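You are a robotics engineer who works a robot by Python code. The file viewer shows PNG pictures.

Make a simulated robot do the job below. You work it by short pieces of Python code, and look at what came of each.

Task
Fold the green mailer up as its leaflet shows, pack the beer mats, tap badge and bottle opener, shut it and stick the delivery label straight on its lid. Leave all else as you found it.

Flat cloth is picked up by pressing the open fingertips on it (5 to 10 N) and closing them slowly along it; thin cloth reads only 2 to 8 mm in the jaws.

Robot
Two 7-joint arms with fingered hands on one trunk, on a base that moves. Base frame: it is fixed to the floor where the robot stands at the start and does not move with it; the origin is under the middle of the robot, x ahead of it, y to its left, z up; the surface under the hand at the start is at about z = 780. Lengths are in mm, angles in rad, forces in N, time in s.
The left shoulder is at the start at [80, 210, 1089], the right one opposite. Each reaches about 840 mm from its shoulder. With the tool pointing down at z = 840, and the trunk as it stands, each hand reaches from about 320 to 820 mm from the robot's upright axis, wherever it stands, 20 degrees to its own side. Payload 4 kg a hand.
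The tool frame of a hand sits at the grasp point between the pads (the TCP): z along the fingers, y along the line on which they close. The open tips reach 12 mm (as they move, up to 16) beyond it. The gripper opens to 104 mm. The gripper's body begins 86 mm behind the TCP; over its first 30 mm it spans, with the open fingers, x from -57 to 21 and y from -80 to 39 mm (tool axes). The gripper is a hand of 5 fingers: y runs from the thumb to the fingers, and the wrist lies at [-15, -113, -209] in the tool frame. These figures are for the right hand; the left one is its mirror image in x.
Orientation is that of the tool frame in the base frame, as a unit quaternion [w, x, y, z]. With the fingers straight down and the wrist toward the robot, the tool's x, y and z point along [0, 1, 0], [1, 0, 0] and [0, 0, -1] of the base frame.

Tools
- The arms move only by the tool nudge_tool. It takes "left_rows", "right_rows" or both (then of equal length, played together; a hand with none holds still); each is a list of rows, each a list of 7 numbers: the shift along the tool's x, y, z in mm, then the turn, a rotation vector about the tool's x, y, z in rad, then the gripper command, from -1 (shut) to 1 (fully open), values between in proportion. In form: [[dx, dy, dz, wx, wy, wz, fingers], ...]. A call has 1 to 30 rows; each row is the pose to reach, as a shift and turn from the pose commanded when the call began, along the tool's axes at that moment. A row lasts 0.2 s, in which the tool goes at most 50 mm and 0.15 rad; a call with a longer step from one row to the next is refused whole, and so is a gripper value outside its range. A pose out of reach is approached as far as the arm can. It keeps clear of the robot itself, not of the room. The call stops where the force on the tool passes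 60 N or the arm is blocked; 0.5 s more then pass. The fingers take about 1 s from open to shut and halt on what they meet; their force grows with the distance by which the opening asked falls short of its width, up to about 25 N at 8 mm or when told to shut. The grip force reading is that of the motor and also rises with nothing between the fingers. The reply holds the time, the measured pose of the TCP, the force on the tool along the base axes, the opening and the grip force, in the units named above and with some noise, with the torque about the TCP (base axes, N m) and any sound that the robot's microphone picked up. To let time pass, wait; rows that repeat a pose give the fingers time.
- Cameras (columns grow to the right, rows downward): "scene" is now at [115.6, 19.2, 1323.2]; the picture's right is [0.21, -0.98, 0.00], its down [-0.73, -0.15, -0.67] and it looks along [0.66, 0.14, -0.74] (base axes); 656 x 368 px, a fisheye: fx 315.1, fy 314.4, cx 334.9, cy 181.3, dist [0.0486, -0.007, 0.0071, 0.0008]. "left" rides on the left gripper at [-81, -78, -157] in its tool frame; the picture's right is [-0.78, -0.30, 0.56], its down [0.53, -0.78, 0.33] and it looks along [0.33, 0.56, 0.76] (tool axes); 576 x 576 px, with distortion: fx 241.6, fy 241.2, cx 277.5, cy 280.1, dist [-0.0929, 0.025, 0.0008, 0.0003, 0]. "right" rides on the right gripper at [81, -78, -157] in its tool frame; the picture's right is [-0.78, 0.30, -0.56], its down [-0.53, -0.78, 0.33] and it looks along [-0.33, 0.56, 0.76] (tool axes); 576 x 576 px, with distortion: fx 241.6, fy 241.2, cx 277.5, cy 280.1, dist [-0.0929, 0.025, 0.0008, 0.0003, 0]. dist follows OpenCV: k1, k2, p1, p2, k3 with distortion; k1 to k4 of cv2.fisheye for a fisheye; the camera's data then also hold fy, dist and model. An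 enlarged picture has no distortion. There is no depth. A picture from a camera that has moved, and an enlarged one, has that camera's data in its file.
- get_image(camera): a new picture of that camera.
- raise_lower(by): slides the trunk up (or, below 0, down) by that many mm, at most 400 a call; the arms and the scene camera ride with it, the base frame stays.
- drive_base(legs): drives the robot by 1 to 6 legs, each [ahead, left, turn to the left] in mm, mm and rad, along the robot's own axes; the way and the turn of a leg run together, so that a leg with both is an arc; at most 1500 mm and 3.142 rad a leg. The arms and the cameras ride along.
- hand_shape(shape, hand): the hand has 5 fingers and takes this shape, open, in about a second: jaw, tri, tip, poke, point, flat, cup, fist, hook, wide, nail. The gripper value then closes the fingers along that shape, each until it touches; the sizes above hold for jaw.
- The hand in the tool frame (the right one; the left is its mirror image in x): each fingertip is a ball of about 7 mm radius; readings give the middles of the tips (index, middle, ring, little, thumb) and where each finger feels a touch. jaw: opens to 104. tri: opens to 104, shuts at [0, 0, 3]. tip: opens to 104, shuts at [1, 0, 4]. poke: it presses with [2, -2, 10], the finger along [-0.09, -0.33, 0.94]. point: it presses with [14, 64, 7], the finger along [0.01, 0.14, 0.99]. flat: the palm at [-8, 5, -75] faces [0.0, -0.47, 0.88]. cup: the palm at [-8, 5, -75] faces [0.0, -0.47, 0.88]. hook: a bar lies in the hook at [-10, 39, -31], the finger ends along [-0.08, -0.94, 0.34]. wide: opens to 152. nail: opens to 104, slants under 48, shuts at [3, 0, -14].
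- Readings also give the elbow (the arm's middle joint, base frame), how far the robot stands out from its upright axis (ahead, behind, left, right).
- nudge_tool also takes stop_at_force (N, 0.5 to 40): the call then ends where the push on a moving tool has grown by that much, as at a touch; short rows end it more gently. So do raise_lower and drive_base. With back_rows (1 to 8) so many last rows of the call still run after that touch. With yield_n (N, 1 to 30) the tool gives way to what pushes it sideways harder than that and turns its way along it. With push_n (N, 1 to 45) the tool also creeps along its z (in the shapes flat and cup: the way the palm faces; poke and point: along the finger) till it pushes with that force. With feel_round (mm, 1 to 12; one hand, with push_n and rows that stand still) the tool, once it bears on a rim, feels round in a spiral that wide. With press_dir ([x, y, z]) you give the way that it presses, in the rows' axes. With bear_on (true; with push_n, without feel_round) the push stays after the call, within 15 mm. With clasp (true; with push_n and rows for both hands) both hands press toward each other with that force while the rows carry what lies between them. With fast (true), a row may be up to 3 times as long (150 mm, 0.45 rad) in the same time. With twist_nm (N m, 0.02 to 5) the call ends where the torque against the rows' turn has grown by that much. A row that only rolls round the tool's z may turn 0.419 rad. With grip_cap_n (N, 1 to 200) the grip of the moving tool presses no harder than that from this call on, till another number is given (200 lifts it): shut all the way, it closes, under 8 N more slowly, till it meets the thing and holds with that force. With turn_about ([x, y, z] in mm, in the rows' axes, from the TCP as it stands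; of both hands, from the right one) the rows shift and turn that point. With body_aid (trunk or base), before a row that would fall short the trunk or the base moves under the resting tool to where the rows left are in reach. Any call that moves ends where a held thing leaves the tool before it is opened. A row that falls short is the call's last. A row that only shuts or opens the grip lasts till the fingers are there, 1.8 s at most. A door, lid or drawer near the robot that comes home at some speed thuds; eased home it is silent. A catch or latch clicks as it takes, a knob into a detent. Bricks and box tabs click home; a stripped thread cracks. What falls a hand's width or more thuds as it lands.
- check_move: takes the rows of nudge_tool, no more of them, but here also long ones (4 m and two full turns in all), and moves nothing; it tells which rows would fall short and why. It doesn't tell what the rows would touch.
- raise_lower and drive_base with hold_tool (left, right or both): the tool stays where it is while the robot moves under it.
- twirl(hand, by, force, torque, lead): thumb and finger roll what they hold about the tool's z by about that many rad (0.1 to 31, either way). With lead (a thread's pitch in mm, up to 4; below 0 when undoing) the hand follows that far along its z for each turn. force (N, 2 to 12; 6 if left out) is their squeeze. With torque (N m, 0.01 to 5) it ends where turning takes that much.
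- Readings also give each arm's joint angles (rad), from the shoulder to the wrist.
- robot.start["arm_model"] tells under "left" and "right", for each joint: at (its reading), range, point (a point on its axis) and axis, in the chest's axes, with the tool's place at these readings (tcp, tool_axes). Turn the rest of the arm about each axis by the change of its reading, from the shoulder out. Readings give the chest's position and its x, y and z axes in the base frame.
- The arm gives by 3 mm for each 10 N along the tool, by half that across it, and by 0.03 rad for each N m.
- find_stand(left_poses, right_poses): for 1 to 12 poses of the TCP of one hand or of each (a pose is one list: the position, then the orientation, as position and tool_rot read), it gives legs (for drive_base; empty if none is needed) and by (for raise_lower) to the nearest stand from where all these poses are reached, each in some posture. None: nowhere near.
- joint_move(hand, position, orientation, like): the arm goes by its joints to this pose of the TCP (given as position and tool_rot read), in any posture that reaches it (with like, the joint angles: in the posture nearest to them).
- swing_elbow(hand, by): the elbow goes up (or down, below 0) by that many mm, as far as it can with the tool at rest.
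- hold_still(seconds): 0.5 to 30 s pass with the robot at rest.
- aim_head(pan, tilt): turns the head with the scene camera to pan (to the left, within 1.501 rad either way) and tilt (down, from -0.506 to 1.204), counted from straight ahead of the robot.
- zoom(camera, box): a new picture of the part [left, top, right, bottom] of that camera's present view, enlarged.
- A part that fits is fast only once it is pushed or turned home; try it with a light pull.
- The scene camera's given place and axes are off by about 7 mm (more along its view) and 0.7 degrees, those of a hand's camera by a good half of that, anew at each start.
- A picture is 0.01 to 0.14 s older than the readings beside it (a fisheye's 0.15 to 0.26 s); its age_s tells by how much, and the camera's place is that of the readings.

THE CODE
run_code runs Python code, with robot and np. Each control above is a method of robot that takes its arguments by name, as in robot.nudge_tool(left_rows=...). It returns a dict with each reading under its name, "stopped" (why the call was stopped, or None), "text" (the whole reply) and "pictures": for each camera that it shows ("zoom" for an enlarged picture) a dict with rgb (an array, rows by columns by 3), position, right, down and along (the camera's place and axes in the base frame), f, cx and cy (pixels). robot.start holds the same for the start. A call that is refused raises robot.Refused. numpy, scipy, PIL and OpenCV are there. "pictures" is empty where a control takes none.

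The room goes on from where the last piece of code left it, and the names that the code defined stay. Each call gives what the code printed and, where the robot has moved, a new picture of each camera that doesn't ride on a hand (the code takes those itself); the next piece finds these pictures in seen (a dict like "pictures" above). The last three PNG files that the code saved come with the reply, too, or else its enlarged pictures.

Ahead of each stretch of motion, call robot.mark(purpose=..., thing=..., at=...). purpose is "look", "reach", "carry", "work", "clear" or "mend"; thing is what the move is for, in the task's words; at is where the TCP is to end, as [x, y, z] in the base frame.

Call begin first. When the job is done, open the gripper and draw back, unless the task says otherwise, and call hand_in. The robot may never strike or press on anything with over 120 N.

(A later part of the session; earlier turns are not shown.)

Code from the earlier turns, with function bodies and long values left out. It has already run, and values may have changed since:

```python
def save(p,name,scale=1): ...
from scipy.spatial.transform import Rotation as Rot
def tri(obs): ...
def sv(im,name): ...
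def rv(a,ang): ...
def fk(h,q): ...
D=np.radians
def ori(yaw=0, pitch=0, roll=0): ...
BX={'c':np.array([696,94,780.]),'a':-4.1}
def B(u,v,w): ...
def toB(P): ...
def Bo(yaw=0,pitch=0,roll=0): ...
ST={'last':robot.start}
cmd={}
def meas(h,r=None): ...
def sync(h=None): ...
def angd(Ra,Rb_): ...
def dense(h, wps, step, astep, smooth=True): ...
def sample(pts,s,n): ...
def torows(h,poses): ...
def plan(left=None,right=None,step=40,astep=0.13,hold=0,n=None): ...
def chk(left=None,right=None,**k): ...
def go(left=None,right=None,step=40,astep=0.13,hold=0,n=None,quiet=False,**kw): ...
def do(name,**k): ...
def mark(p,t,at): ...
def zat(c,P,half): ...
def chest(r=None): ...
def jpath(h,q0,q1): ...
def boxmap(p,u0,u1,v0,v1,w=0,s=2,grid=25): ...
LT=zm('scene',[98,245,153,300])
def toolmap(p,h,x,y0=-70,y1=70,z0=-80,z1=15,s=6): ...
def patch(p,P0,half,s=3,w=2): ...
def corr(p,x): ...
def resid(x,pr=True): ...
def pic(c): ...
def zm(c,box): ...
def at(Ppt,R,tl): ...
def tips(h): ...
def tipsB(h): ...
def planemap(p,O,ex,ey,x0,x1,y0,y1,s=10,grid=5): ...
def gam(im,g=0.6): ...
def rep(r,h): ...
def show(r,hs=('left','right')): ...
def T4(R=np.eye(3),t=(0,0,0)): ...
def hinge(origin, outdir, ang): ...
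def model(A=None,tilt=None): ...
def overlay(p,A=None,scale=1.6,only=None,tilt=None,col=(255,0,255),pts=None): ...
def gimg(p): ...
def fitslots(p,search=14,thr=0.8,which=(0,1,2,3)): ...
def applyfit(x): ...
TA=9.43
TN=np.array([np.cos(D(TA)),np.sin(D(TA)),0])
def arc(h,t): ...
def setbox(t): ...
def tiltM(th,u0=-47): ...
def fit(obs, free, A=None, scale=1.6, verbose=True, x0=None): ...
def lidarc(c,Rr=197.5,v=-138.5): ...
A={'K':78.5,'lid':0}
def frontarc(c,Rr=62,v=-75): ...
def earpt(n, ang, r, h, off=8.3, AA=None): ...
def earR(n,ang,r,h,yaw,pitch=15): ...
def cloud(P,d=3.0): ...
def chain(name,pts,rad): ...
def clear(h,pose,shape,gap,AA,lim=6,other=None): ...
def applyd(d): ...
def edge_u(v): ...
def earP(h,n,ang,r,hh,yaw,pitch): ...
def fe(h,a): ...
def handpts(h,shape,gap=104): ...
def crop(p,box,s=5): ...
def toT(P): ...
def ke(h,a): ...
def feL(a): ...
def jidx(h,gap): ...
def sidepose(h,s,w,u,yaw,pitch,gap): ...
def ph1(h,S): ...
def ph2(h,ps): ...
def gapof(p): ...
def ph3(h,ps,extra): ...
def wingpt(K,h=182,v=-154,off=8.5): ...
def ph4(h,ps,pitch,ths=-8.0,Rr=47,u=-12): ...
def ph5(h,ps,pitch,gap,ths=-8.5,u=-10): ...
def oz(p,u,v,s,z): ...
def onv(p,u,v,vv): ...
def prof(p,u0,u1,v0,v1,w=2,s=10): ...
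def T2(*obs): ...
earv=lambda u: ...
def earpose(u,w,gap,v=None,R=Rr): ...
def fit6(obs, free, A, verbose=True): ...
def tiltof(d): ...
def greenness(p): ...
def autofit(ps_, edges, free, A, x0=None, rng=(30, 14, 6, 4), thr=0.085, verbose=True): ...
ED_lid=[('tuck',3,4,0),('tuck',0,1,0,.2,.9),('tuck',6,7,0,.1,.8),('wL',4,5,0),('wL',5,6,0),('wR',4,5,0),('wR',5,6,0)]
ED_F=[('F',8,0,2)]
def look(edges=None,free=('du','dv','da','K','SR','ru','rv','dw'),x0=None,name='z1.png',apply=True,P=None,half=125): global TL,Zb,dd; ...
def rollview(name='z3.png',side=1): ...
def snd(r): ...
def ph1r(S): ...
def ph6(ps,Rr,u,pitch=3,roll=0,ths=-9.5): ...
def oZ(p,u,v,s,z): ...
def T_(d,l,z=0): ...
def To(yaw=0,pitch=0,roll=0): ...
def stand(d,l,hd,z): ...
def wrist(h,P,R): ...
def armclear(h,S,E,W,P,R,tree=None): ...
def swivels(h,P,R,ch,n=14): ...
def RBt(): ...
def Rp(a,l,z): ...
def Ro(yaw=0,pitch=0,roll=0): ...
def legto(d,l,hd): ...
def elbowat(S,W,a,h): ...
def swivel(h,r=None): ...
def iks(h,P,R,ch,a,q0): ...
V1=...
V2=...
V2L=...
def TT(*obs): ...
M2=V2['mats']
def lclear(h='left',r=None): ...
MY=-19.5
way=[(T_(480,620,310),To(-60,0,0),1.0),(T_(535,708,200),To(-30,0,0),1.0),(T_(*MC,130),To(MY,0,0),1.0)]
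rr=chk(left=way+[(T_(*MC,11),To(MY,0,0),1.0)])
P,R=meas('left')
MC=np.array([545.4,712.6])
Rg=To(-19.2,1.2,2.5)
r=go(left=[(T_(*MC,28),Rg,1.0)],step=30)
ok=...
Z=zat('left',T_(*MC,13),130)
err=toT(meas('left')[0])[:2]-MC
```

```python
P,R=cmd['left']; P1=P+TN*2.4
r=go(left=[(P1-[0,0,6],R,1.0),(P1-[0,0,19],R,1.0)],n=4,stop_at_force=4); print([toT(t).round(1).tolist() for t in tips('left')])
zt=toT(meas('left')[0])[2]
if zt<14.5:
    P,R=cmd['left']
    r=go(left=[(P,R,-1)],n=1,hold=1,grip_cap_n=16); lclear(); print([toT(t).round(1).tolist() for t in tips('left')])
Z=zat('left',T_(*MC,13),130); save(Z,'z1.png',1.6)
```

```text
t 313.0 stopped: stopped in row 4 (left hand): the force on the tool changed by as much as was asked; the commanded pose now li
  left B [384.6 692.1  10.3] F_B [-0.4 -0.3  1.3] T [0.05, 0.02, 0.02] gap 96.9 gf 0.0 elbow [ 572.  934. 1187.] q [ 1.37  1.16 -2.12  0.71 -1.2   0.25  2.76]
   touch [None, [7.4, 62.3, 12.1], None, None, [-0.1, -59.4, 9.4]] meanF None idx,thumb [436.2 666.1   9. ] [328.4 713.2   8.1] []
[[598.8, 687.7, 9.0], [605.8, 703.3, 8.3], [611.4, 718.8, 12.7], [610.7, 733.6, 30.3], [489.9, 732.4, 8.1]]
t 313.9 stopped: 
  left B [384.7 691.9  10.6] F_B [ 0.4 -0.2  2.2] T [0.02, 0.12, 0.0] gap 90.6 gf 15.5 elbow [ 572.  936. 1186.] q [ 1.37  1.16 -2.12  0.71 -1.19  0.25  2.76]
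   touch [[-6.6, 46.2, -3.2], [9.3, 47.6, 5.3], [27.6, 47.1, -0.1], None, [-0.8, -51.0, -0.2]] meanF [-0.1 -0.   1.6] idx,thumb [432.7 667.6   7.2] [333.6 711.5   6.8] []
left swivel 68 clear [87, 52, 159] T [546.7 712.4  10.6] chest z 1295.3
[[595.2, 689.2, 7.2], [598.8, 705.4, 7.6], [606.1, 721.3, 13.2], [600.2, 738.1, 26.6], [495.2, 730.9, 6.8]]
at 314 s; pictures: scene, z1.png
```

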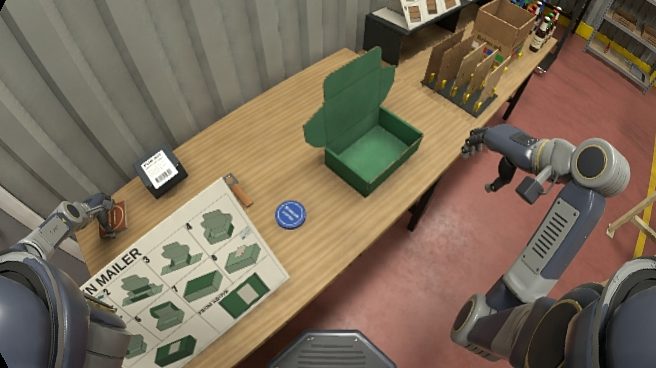

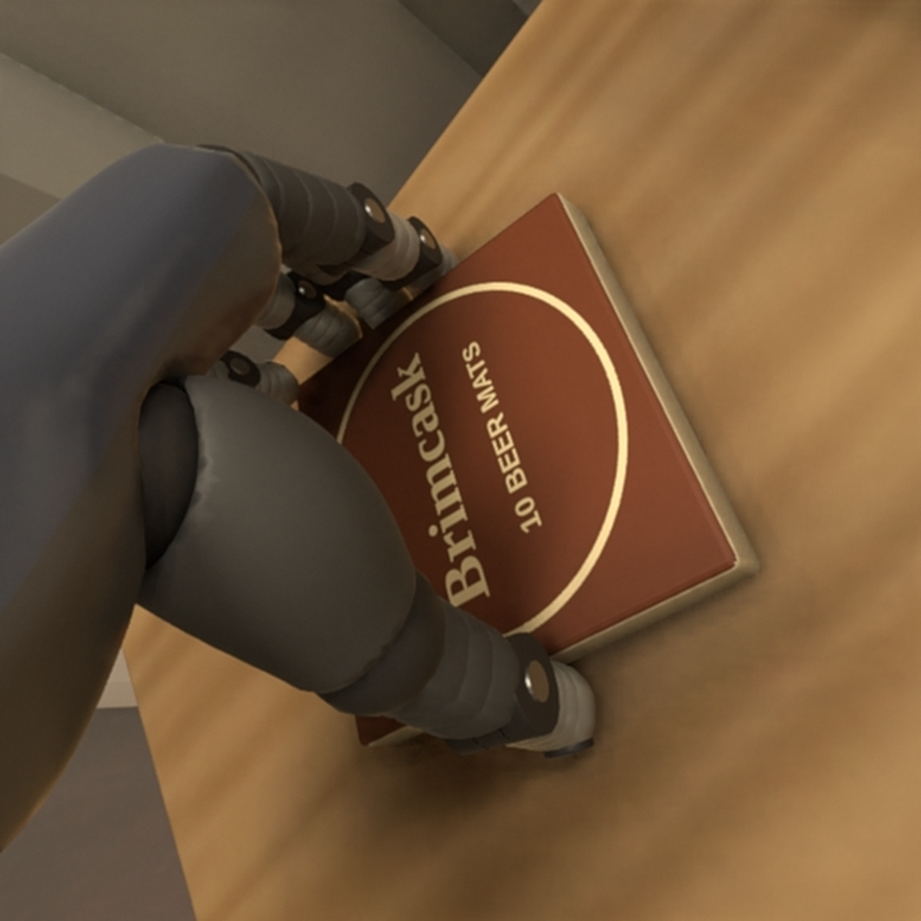

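```python
P,R=cmd['left']
S2=(-300,150,-10)
c2=T_(S2[0],S2[1])*[1,1,0]; R2=rv([0,0,1],D(S2[2]+TA))
tgt=B(-30,35,345); rel=R2.T@(tgt-c2); print(rel)
carry=(Rp(*rel),Ro(BX['a']-90-(S2[2]+TA),0,0),-1)
print(toT(carry[0]))
way=[(P+[0,0,30],R,-1),(T_(535,700,170),To(-35,0,0),-1),(T_(450,600,330),To(-70,0,0),-1),(T_(290,400,352),To(-100,0,0),-1),carry]
rr=chk(left=way)
if 'every row' in rr['text']:
    mark('carry','beer mats',B(15,30,12))
    r=go(left=way[:1],n=3,hold=1)
    print(r['left_finger_gap'])
    if r['left_finger_gap']>85 and not r['stopped']:
        r=go(left=way[1:],step=36); lclear(); print(toT(r['left_elbow']))
    pl=pic('left'); save(pl,'l.png',1.4)
```

```text
[ 458.2  -24.6 1125. ]
[ 92.2 219.7 345. ]
every row is in reach
left fingertips at the last pose, as now bent (base frame): [[528.0, 275.0, 1118.0], [544.0, 269.0, 1118.0], [559.0, 261.0, 1123.0], [577.0, 264.0, 1136.0], [577.0, 371.0, 1120.0]]
t 315.1 stopped: 
  left B [384.6 691.3  40.4] F_B [ 0.2 -0.1 -0.7] T [-0.02, 0.05, 0.0] gap 89.5 gf 15.9 elbow [ 575.  948. 1220.] q [ 1.39  1.28 -2.23  0.83 -1.21  0.22  2.92]
   touch [[-5.9, 47.5, -1.8], [11.2, 47.3, 3.8], [28.2, 46.5, -0.2], None, [0.1, -45.7, -2.2]] meanF None idx,thumb [430.9 667.4  37.7] [335.9 710.5  35.6] []
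89.5
t 321.1 stopped: 
  left B [-79.8 206.8 342.7] F_B [-0.5  0.4 -0.1] T [-0.01, 0.02, 0.01] gap 89.6 gf 15.4 elbow [ 674.  714. 1359.] q [ 0.49  1.77 -1.63  1.61 -1.17  0.89  2.8 ]
   touch [[-7.0, 47.2, -2.1], [11.2, 46.9, 4.0], [28.1, 47.7, -0.6], None, [-0.8, -46.8, -3.3]] meanF None idx,thumb [-114.   168.5  339. ] [-49.6 249.9 339.5] []
left swivel 79 clear [240, 247, 184] T [ 93.3 216.8 342.7] chest z 1295.3
[274.4 585.9 578.6]
at 321 s; pictures: scene, l.png
```

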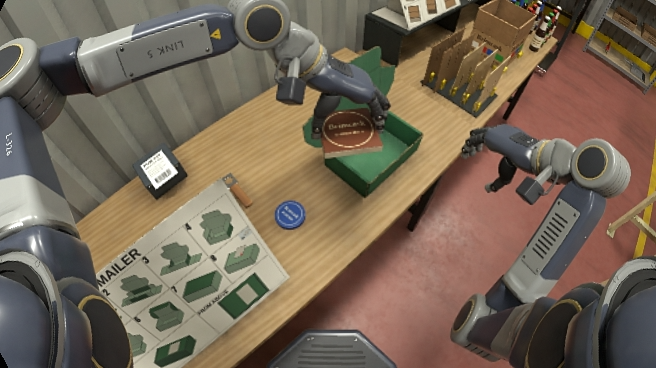

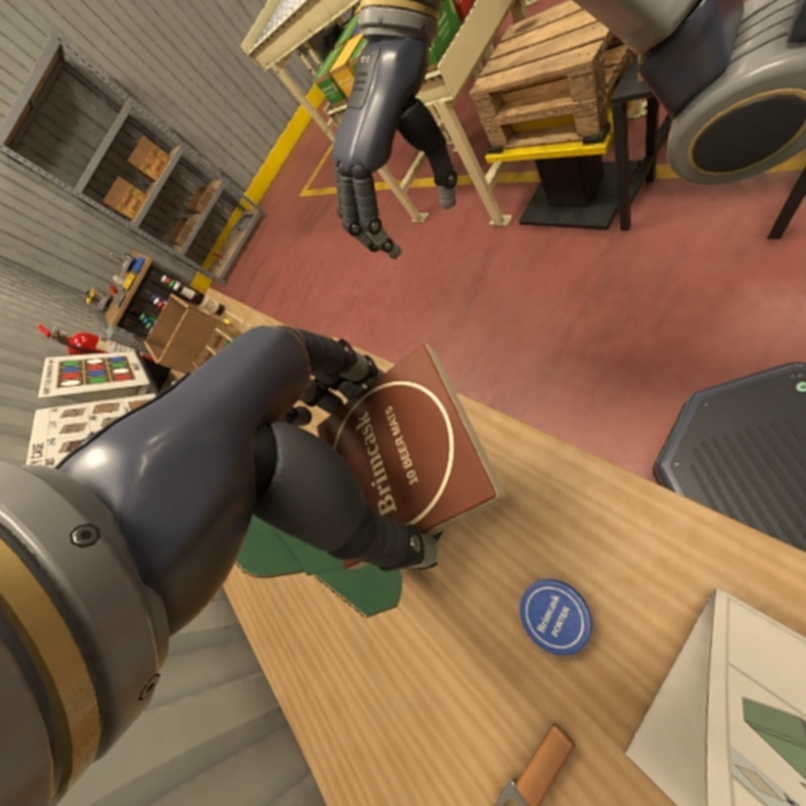

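```python
import inspect
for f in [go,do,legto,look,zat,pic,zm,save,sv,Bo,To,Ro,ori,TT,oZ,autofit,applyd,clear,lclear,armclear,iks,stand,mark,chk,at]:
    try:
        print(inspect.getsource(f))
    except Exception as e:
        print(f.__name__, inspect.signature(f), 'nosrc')
```

```text
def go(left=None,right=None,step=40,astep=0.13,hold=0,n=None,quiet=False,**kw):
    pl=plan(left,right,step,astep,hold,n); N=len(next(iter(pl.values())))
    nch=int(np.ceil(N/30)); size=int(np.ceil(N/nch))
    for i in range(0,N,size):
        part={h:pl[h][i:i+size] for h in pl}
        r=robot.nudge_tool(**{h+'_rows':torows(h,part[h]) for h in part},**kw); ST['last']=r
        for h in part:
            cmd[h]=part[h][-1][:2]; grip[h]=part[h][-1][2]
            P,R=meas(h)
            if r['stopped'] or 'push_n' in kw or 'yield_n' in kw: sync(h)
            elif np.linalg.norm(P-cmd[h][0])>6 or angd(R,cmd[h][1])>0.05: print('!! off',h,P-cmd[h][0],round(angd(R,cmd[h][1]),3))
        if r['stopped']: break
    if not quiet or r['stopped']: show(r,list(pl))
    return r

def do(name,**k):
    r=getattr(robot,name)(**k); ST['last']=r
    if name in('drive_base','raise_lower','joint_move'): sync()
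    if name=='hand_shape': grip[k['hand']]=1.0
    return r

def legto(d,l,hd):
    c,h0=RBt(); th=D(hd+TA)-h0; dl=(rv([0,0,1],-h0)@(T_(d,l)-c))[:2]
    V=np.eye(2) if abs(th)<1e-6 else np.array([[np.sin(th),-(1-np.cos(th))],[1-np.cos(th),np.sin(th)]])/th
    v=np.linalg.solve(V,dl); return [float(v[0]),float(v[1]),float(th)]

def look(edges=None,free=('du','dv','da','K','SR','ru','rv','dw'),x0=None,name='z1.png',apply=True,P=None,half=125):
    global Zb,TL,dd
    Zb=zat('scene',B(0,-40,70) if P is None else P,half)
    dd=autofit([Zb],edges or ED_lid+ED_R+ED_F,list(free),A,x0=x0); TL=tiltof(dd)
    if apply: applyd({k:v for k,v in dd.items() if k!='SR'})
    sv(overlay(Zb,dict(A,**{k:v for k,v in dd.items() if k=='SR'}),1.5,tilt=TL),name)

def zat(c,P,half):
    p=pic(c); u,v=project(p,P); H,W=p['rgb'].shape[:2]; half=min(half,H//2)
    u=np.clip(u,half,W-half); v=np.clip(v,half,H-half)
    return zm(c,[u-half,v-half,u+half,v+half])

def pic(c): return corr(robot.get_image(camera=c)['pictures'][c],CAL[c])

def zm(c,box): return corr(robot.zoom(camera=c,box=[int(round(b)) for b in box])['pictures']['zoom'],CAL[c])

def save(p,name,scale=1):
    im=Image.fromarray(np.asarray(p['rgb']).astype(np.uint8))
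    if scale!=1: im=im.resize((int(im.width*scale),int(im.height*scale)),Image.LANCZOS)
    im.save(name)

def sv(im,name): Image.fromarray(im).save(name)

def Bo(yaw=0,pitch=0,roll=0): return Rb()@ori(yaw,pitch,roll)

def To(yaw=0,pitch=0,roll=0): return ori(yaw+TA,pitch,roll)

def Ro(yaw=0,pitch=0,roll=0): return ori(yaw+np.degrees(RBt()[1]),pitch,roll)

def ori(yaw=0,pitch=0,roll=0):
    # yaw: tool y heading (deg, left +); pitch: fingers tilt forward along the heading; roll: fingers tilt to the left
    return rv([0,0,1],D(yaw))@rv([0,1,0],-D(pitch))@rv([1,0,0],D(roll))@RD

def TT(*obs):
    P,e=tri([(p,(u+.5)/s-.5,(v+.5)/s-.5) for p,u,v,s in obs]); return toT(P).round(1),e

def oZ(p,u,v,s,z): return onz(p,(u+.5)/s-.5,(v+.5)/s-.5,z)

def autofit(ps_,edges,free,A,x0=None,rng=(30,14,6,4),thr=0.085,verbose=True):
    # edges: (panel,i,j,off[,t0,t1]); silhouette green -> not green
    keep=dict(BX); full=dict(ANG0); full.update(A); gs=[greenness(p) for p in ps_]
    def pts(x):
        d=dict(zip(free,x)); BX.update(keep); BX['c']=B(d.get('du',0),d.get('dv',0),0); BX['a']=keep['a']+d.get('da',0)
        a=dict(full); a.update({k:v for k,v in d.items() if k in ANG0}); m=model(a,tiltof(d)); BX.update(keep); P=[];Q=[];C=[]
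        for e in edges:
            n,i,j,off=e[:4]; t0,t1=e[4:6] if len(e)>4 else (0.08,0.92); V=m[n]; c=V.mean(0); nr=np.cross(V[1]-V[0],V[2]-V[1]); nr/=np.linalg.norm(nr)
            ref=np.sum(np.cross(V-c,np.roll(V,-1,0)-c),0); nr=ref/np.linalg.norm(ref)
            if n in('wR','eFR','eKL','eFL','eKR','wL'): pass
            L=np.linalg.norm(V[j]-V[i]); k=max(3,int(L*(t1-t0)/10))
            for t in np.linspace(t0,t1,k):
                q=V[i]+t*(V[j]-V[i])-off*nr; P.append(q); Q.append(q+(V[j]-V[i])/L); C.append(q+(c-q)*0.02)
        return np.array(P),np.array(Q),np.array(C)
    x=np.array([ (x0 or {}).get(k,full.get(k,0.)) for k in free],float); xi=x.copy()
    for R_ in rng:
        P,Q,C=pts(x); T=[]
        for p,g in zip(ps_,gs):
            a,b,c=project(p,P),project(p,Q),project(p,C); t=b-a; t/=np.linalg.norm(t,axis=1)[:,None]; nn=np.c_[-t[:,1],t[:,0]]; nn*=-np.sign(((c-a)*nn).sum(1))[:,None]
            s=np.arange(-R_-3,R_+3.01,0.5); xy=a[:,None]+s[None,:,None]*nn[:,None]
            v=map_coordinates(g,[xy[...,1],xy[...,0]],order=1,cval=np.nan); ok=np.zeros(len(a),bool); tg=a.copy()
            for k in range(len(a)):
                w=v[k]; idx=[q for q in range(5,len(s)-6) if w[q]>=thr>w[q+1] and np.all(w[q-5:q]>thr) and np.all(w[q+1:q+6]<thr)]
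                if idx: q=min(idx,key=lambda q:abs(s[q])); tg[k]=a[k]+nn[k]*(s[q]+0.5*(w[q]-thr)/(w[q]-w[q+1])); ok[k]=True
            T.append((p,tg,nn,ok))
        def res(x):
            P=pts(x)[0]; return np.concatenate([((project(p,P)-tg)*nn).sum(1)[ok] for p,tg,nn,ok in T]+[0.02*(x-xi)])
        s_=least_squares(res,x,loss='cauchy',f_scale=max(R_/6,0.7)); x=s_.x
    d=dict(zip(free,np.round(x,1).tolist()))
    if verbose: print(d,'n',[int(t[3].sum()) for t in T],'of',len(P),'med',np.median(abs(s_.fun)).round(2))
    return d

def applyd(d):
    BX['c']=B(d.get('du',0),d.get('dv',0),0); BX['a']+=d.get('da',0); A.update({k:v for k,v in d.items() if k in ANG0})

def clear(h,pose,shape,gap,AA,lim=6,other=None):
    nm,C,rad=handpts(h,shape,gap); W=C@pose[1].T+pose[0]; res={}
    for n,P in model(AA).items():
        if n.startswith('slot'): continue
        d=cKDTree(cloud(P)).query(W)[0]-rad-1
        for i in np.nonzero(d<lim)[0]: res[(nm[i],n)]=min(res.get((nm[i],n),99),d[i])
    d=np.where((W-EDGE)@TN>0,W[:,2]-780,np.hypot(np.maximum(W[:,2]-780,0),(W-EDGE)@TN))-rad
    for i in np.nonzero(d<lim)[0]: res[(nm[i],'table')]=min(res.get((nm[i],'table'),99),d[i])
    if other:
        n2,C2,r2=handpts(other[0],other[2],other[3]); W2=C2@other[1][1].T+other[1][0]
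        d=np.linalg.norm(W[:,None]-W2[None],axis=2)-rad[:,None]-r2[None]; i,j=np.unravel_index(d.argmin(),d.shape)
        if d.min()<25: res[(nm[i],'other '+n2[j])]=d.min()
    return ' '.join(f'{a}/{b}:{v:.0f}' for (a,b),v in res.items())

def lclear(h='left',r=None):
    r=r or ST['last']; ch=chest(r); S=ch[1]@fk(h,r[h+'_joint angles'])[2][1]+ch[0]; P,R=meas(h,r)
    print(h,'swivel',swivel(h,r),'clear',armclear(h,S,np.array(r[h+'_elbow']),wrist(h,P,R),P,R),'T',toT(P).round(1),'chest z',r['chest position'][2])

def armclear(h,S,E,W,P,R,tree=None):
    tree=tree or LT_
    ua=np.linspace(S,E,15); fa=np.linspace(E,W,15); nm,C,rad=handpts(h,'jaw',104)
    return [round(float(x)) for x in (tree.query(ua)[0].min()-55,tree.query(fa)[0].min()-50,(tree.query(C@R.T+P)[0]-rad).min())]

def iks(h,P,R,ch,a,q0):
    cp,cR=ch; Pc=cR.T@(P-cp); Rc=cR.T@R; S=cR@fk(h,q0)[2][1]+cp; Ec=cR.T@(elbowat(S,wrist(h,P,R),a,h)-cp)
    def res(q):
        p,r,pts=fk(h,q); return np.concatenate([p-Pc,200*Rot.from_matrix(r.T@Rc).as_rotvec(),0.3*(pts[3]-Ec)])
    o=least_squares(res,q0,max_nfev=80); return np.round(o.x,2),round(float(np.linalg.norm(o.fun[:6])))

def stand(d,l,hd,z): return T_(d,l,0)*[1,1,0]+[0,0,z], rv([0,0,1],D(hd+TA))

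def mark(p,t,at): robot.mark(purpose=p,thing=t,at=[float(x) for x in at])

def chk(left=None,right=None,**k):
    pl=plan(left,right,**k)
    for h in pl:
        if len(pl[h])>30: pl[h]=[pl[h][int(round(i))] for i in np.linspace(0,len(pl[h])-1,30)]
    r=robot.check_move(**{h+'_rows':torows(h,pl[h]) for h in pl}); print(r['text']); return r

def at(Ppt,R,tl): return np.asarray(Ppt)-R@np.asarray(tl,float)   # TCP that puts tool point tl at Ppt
at 321 s; pictures: none, as the robot has not moved
```

```python
pl_=pic('left'); ps=pic('scene'); save(pl_,'a.png',1.5); save(ps,'b.png',2)
P,R=meas('left'); z=zat('scene',P,90); save(z,'c.png',1.2)
print(ST['last']['text'])
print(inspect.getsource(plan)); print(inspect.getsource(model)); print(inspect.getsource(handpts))
print(A,BX)
```

```text
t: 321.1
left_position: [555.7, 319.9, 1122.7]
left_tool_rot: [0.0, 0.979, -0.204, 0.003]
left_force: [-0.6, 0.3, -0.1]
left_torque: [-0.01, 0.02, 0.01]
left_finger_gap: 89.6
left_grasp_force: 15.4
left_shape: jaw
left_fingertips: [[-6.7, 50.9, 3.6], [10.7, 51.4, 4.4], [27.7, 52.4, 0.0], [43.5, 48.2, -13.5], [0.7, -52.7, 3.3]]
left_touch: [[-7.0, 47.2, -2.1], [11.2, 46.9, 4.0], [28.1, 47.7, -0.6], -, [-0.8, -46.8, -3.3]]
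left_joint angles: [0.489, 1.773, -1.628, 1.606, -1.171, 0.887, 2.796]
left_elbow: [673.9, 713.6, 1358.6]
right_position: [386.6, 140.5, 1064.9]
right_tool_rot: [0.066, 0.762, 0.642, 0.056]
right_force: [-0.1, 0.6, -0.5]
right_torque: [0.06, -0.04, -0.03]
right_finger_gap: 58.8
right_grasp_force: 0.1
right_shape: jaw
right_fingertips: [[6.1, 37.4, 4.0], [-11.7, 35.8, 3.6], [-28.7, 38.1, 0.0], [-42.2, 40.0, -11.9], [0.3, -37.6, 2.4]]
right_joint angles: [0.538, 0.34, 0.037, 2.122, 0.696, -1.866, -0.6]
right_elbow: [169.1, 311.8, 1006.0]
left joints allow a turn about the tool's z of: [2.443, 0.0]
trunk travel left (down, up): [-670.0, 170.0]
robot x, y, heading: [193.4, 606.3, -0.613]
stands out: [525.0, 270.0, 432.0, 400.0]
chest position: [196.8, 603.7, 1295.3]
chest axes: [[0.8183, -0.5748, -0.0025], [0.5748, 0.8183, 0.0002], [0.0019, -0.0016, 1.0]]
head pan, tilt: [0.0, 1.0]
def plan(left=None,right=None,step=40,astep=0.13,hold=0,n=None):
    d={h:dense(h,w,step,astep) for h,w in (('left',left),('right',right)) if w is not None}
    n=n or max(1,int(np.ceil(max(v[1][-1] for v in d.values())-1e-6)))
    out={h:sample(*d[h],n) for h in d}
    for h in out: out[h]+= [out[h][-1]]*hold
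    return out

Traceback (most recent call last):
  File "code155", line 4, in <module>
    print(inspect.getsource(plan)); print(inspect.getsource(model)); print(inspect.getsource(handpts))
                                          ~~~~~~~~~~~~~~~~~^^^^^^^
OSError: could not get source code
at 321 s; pictures: a.png, b.png, c.png
```

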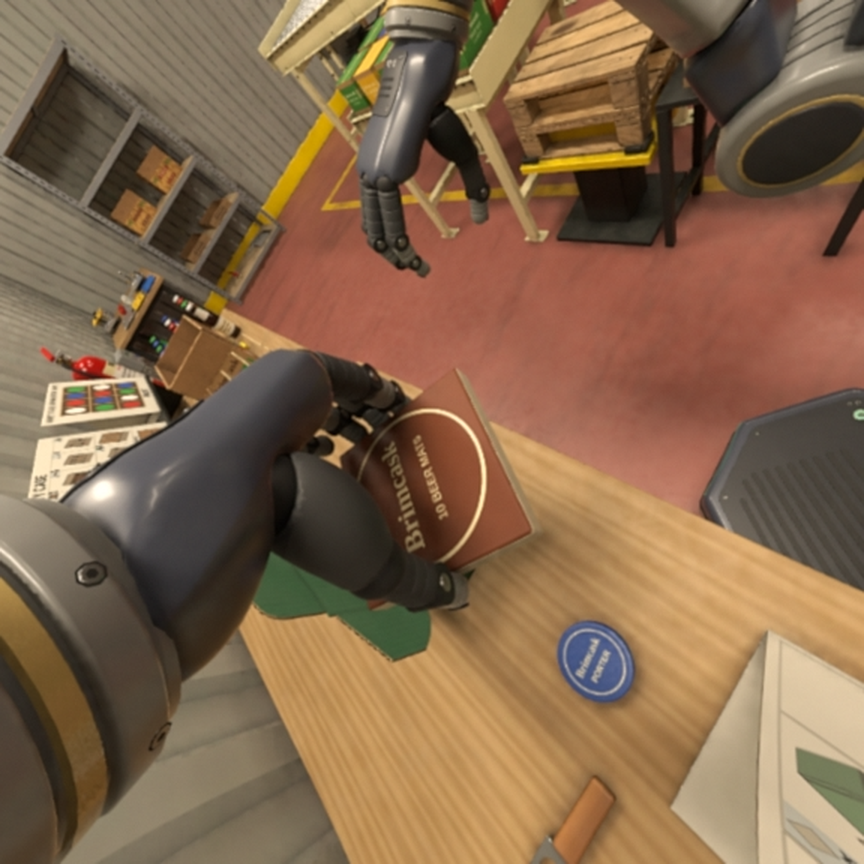

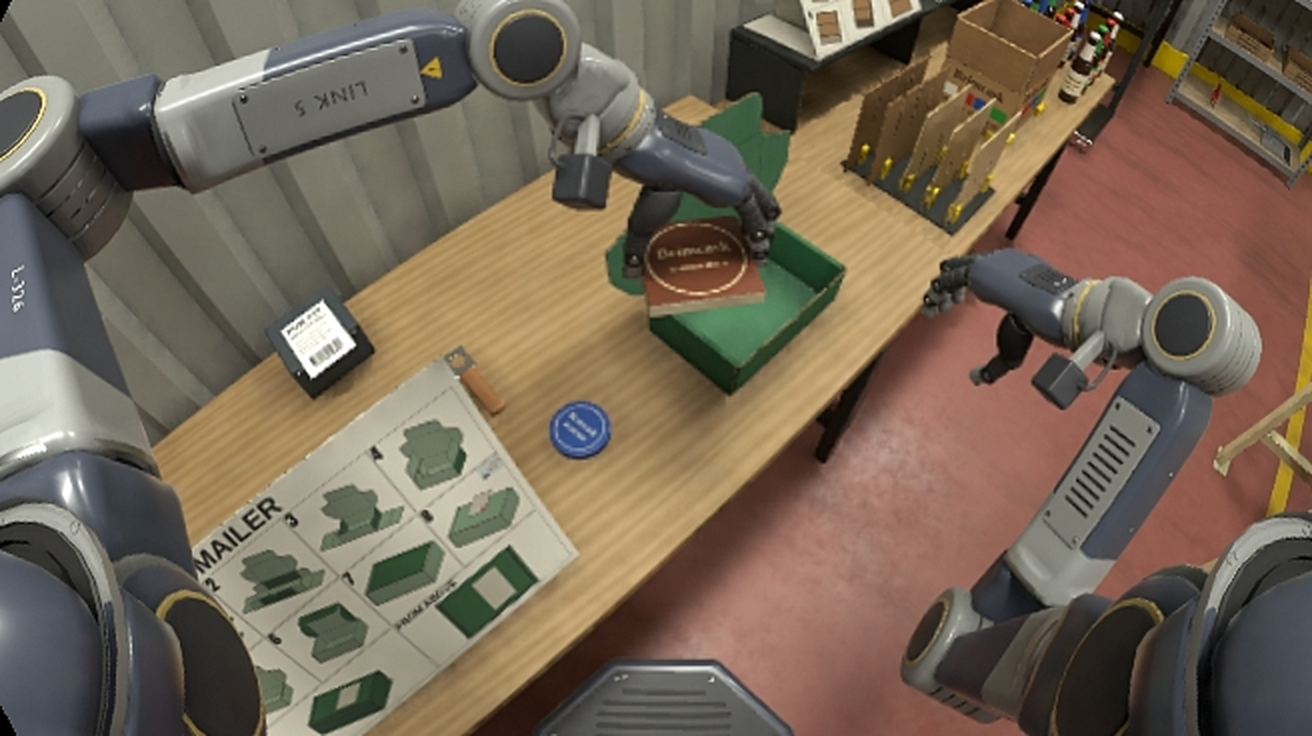

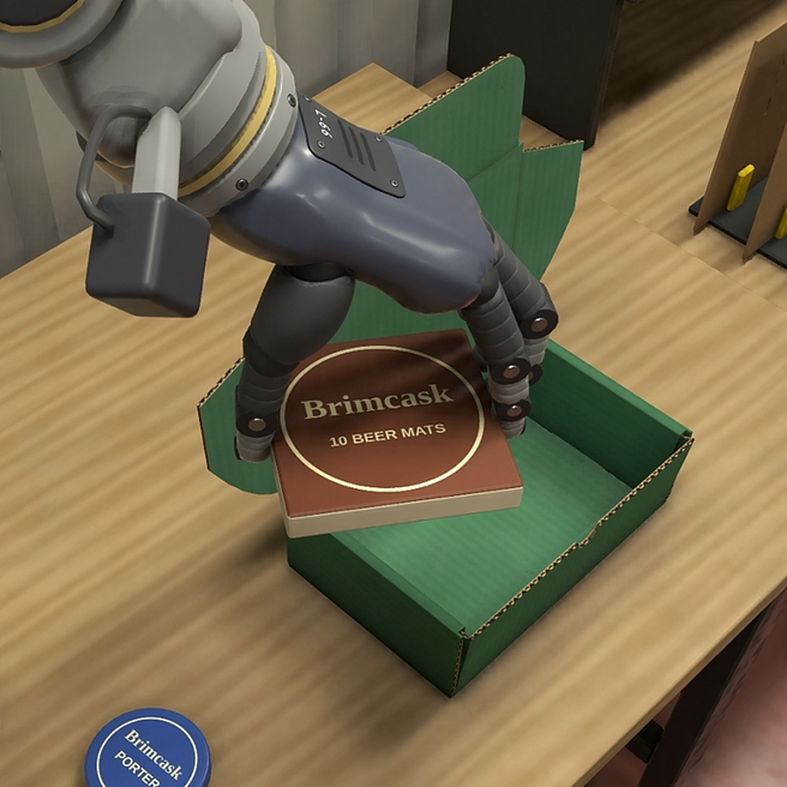

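```python
P,R=meas('left')
for a_,b_ in [((457,370),(521,485)),((529,533),(285,517)),((342,459),(465,330))]:
    Q,e=tri([(pl_,(a_[0]+.5)/1.5-.5,(a_[1]+.5)/1.5-.5),(z,(b_[0]+.5)/1.2-.5,(b_[1]+.5)/1.2-.5)])
    print((R.T@(Q-P)).round(1),e)
print(A,BX, TA)
import types
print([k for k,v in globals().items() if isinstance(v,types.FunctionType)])
sv(np.asarray(LT['rgb']).astype(np.uint8) if isinstance(LT,dict) else LT,'a.png')
```

```text
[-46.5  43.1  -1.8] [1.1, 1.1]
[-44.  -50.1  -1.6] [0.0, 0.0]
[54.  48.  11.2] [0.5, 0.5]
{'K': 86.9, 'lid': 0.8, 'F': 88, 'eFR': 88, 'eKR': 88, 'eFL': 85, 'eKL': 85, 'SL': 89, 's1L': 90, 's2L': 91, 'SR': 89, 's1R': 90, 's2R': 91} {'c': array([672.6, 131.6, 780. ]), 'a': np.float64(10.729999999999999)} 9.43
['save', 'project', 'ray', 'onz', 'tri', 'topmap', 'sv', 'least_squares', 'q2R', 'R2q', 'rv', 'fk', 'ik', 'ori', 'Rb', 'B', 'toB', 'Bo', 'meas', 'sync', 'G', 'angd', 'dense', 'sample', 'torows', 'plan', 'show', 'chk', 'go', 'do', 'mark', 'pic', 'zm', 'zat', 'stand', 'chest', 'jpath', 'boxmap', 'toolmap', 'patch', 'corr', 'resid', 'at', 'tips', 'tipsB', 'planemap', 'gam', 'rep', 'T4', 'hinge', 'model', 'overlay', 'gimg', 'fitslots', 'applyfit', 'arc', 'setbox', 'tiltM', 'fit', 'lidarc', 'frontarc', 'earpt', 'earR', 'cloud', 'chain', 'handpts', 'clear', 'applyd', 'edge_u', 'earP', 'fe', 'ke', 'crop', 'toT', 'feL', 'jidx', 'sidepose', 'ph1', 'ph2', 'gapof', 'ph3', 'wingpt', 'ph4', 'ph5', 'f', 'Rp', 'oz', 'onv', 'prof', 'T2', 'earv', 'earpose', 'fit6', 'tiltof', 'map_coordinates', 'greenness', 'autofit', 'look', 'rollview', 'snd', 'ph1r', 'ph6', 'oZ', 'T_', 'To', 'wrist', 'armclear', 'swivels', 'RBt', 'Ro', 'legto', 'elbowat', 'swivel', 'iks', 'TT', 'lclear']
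at 321 s; pictures: a.png
```

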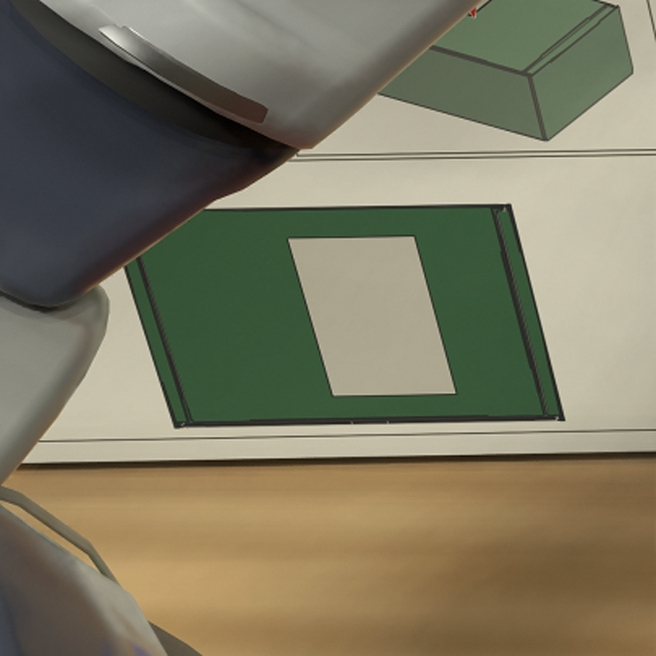

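```python
Z1=zm('scene',[175,215,300,340]); save(Z1,'a.png',1.3)
Z2=zm('scene',[115,260,223,368]); save(Z2,'b.png',1.3)
Z3=zm('scene',[200,150,330,280]); save(Z3,'c.png',1.3)
print(Z1['rgb'].shape)
```

```text
(656, 656, 3)
at 321 s; pictures: a.png, b.png, c.png
```

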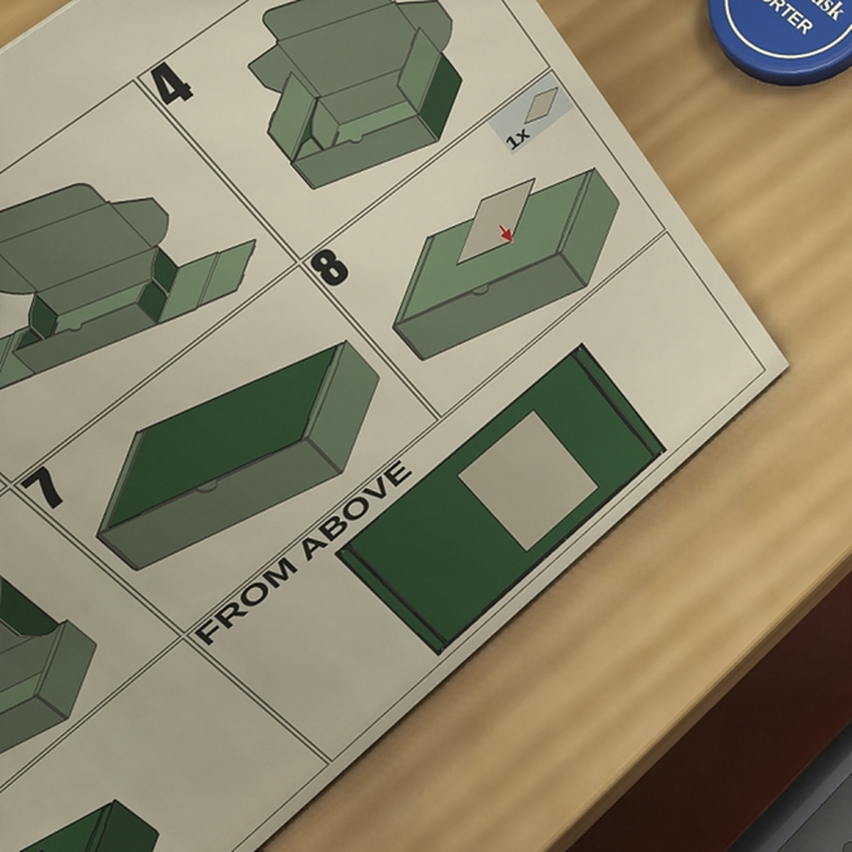

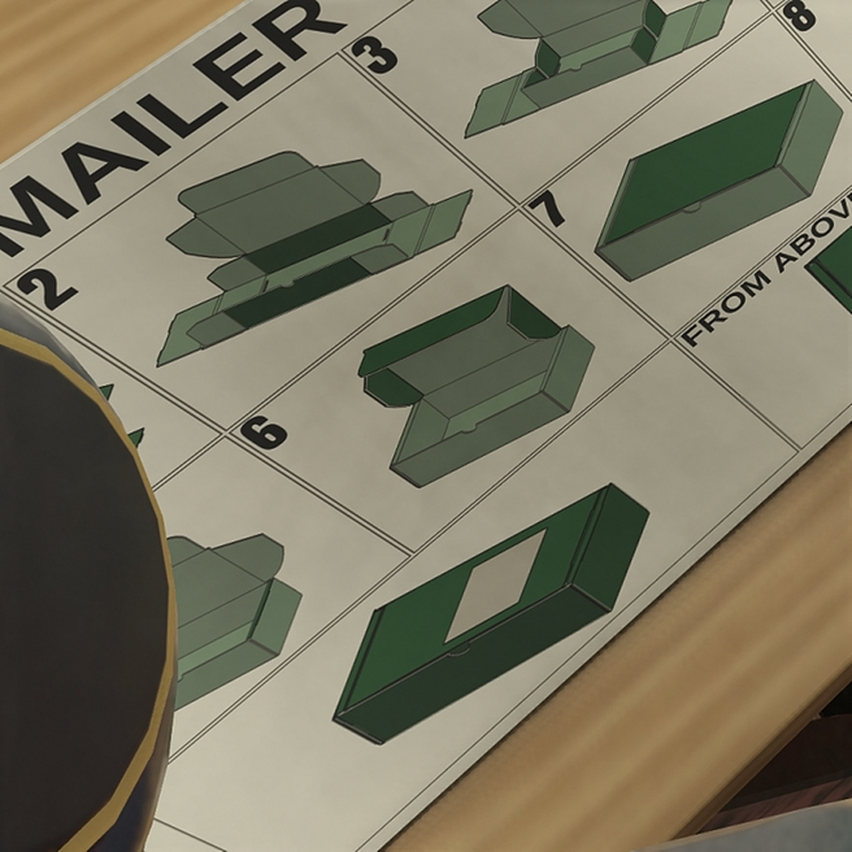

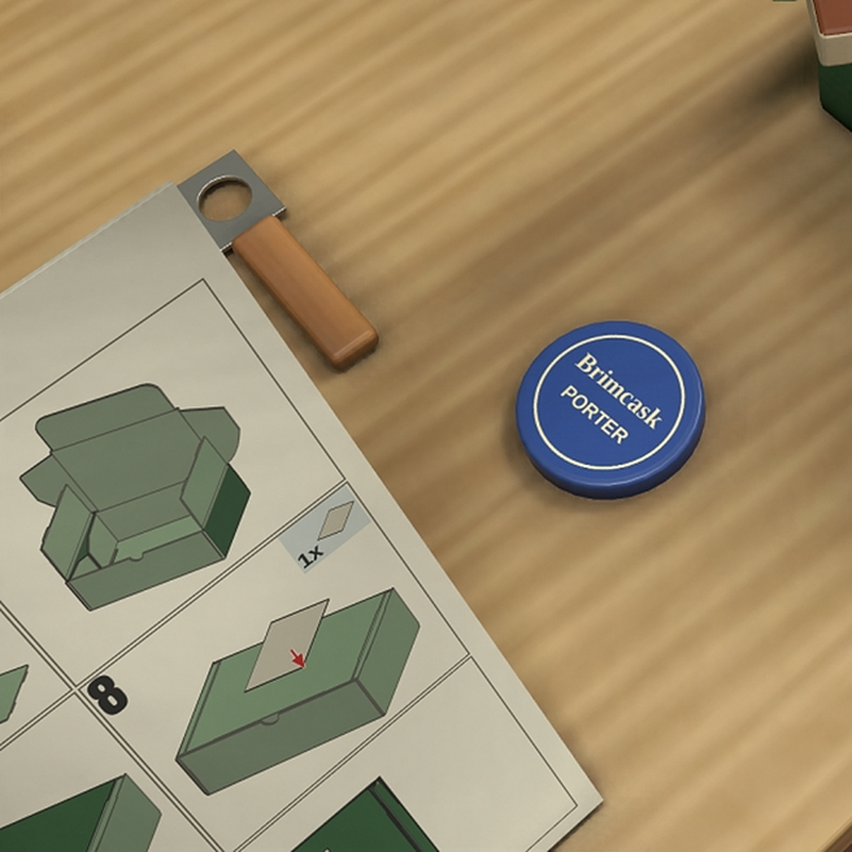

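```python
import cv2
src=np.float32([(336,552),(582,344),(666,451),(440,655)]); dst=np.float32([(78,121.7),(78,-121.7),(-78,-121.7),(-78,121.7)])
H=cv2.getPerspectiveTransform(src,dst); L=cv2.perspectiveTransform(np.float32([[(458,473),(533,409),(598,486),(526,552)]]),H)[0]; print(L.round(1),L.mean(0))
for zz in (792,796):
    print('badge',[toT(oZ(Z3,u,v,1.3,zz)).round(1) for u,v in [(609,401),(534,401),(684,401),(609,335),(609,468)]])
    print('handle',[toT(oZ(Z3,u,v,1.3,zz)).round(1) for u,v in [(338,364),(377,335),(232,241),(272,213)]])
print('head',[toT(oZ(Z3,u,v,1.3,786)).round(1) for u,v in [(235,150),(286,209),(221,249)]])
print(V1.keys(),V2.keys(),V2L.keys())
save(V1['opener'],'a.png'); save(V2['opener'],'b.png'); save(V2['badge'],'c.png')
```

```text
[[ 58.6  17.7]
 [ 58.7 -58.4]
 [-54.8 -58.8]
 [-56.2  19.6]] [  1.6 -20. ]
badge [array([196.9, 306.5,  12. ]), array([218.8, 329.4,  12. ]), array([175. , 283.7,  12. ]), array([221.6, 286.2,  12. ]), array([173. , 326.3,  12. ])]
handle [array([290.5, 378.7,  12. ]), array([290.6, 358.3,  12. ]), array([374.2, 376.6,  12. ]), array([374.5, 355.4,  12. ])]
badge [array([195. , 307.5,  16. ]), array([216.8, 330.2,  16. ]), array([173.3, 284.8,  16. ]), array([219.5, 287.3,  16. ]), array([171.2, 327.2,  16. ])]
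handle [array([288.1, 379.3,  16. ]), array([288.2, 359. ,  16. ]), array([371.4, 377.2,  16. ]), array([371.6, 356.1,  16. ])]
head [array([419.8, 347. ,   6. ]), array([376.2, 348.5,   6. ]), array([378.4, 381.6,   6. ])]
dict_keys(['badge', 'opener', 'label', 'box', 'full']) dict_keys(['mats', 'label', 'opener', 'badge', 'box', 'full']) dict_keys(['label', 'opener', 'badge', 'mats', 'full'])
at 321 s; pictures: a.png, b.png, c.png
```

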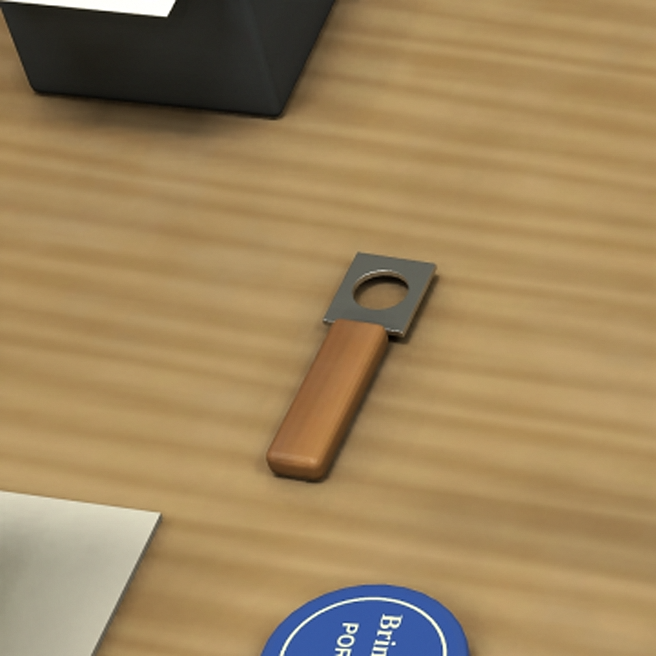

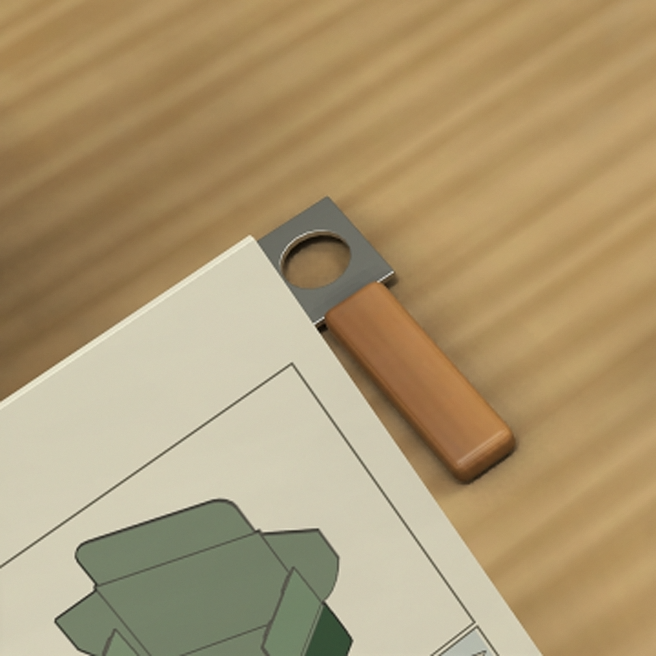

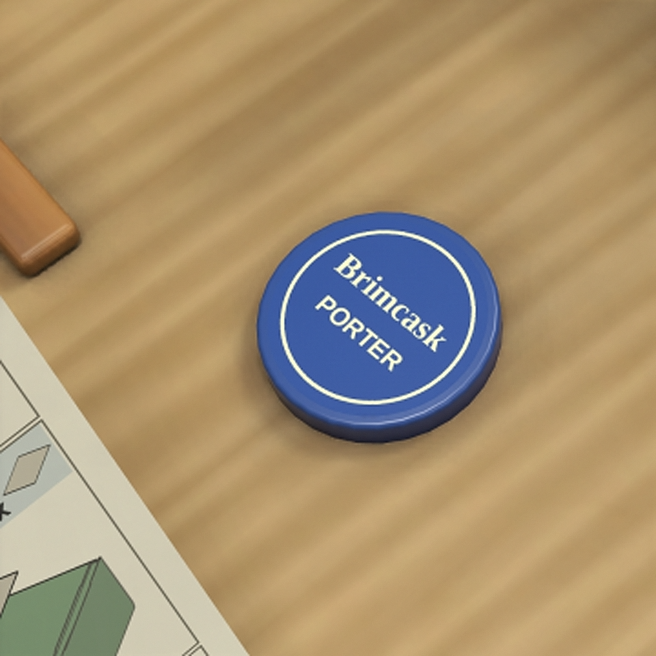

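```python
mark('carry','beer mats',B(-30,35,345))
r=do('drive_base',legs=[legto(-300,150,-10)]); print(r['stopped'],snd(r)); show(r,['left','right'])
c,h=RBt(); print(toT(c),np.degrees(h)-TA)
look(edges=ED_lid+ED_F,free=('du','dv','da','K'),P=B(0,0,90),apply=False)
print(toB(meas('left')[0]))
```

```text
None []
t 323.9 stopped: 
  left B [-30.8  40.6 345.5] F_B [-0.3  0.1 -0.1] T [0.01, -0.01, 0.03] gap 89.5 gf 16.3 elbow [ 508.  556. 1355.] q [ 0.49  1.77 -1.63  1.61 -1.17  0.89  2.8 ]
   touch [[-7.1, 46.9, -2.4], [11.3, 47.3, 3.4], [28.1, 46.5, 0.5], None, [-0.1, -47.2, -3.0]] meanF None idx,thumb [-37.1 -10.3 341.9] [-31.2  92.4 342.7] []
  right B [-111.7 -195.6  285.1] F_B [0.  0.6 0.3] T [0.02, -0.02, 0.0] gap 58.8 gf 0.0 elbow [ 328.  -61. 1007.] q [ 0.54  0.34  0.04  2.12  0.7  -1.87 -0.6 ]
   touch None meanF None idx,thumb [ -76.9 -180.4  287.6] [-147.3 -204.4  276.2] []
[-299.9  155.8 -780. ] -9.831070456591576
{'du': 0.5, 'dv': 1.8, 'da': 0.1, 'K': 86.8} n [47] of 57 med 0.25
[-30.8  40.6 345.5]
at 324 s; pictures: scene, z1.png
```

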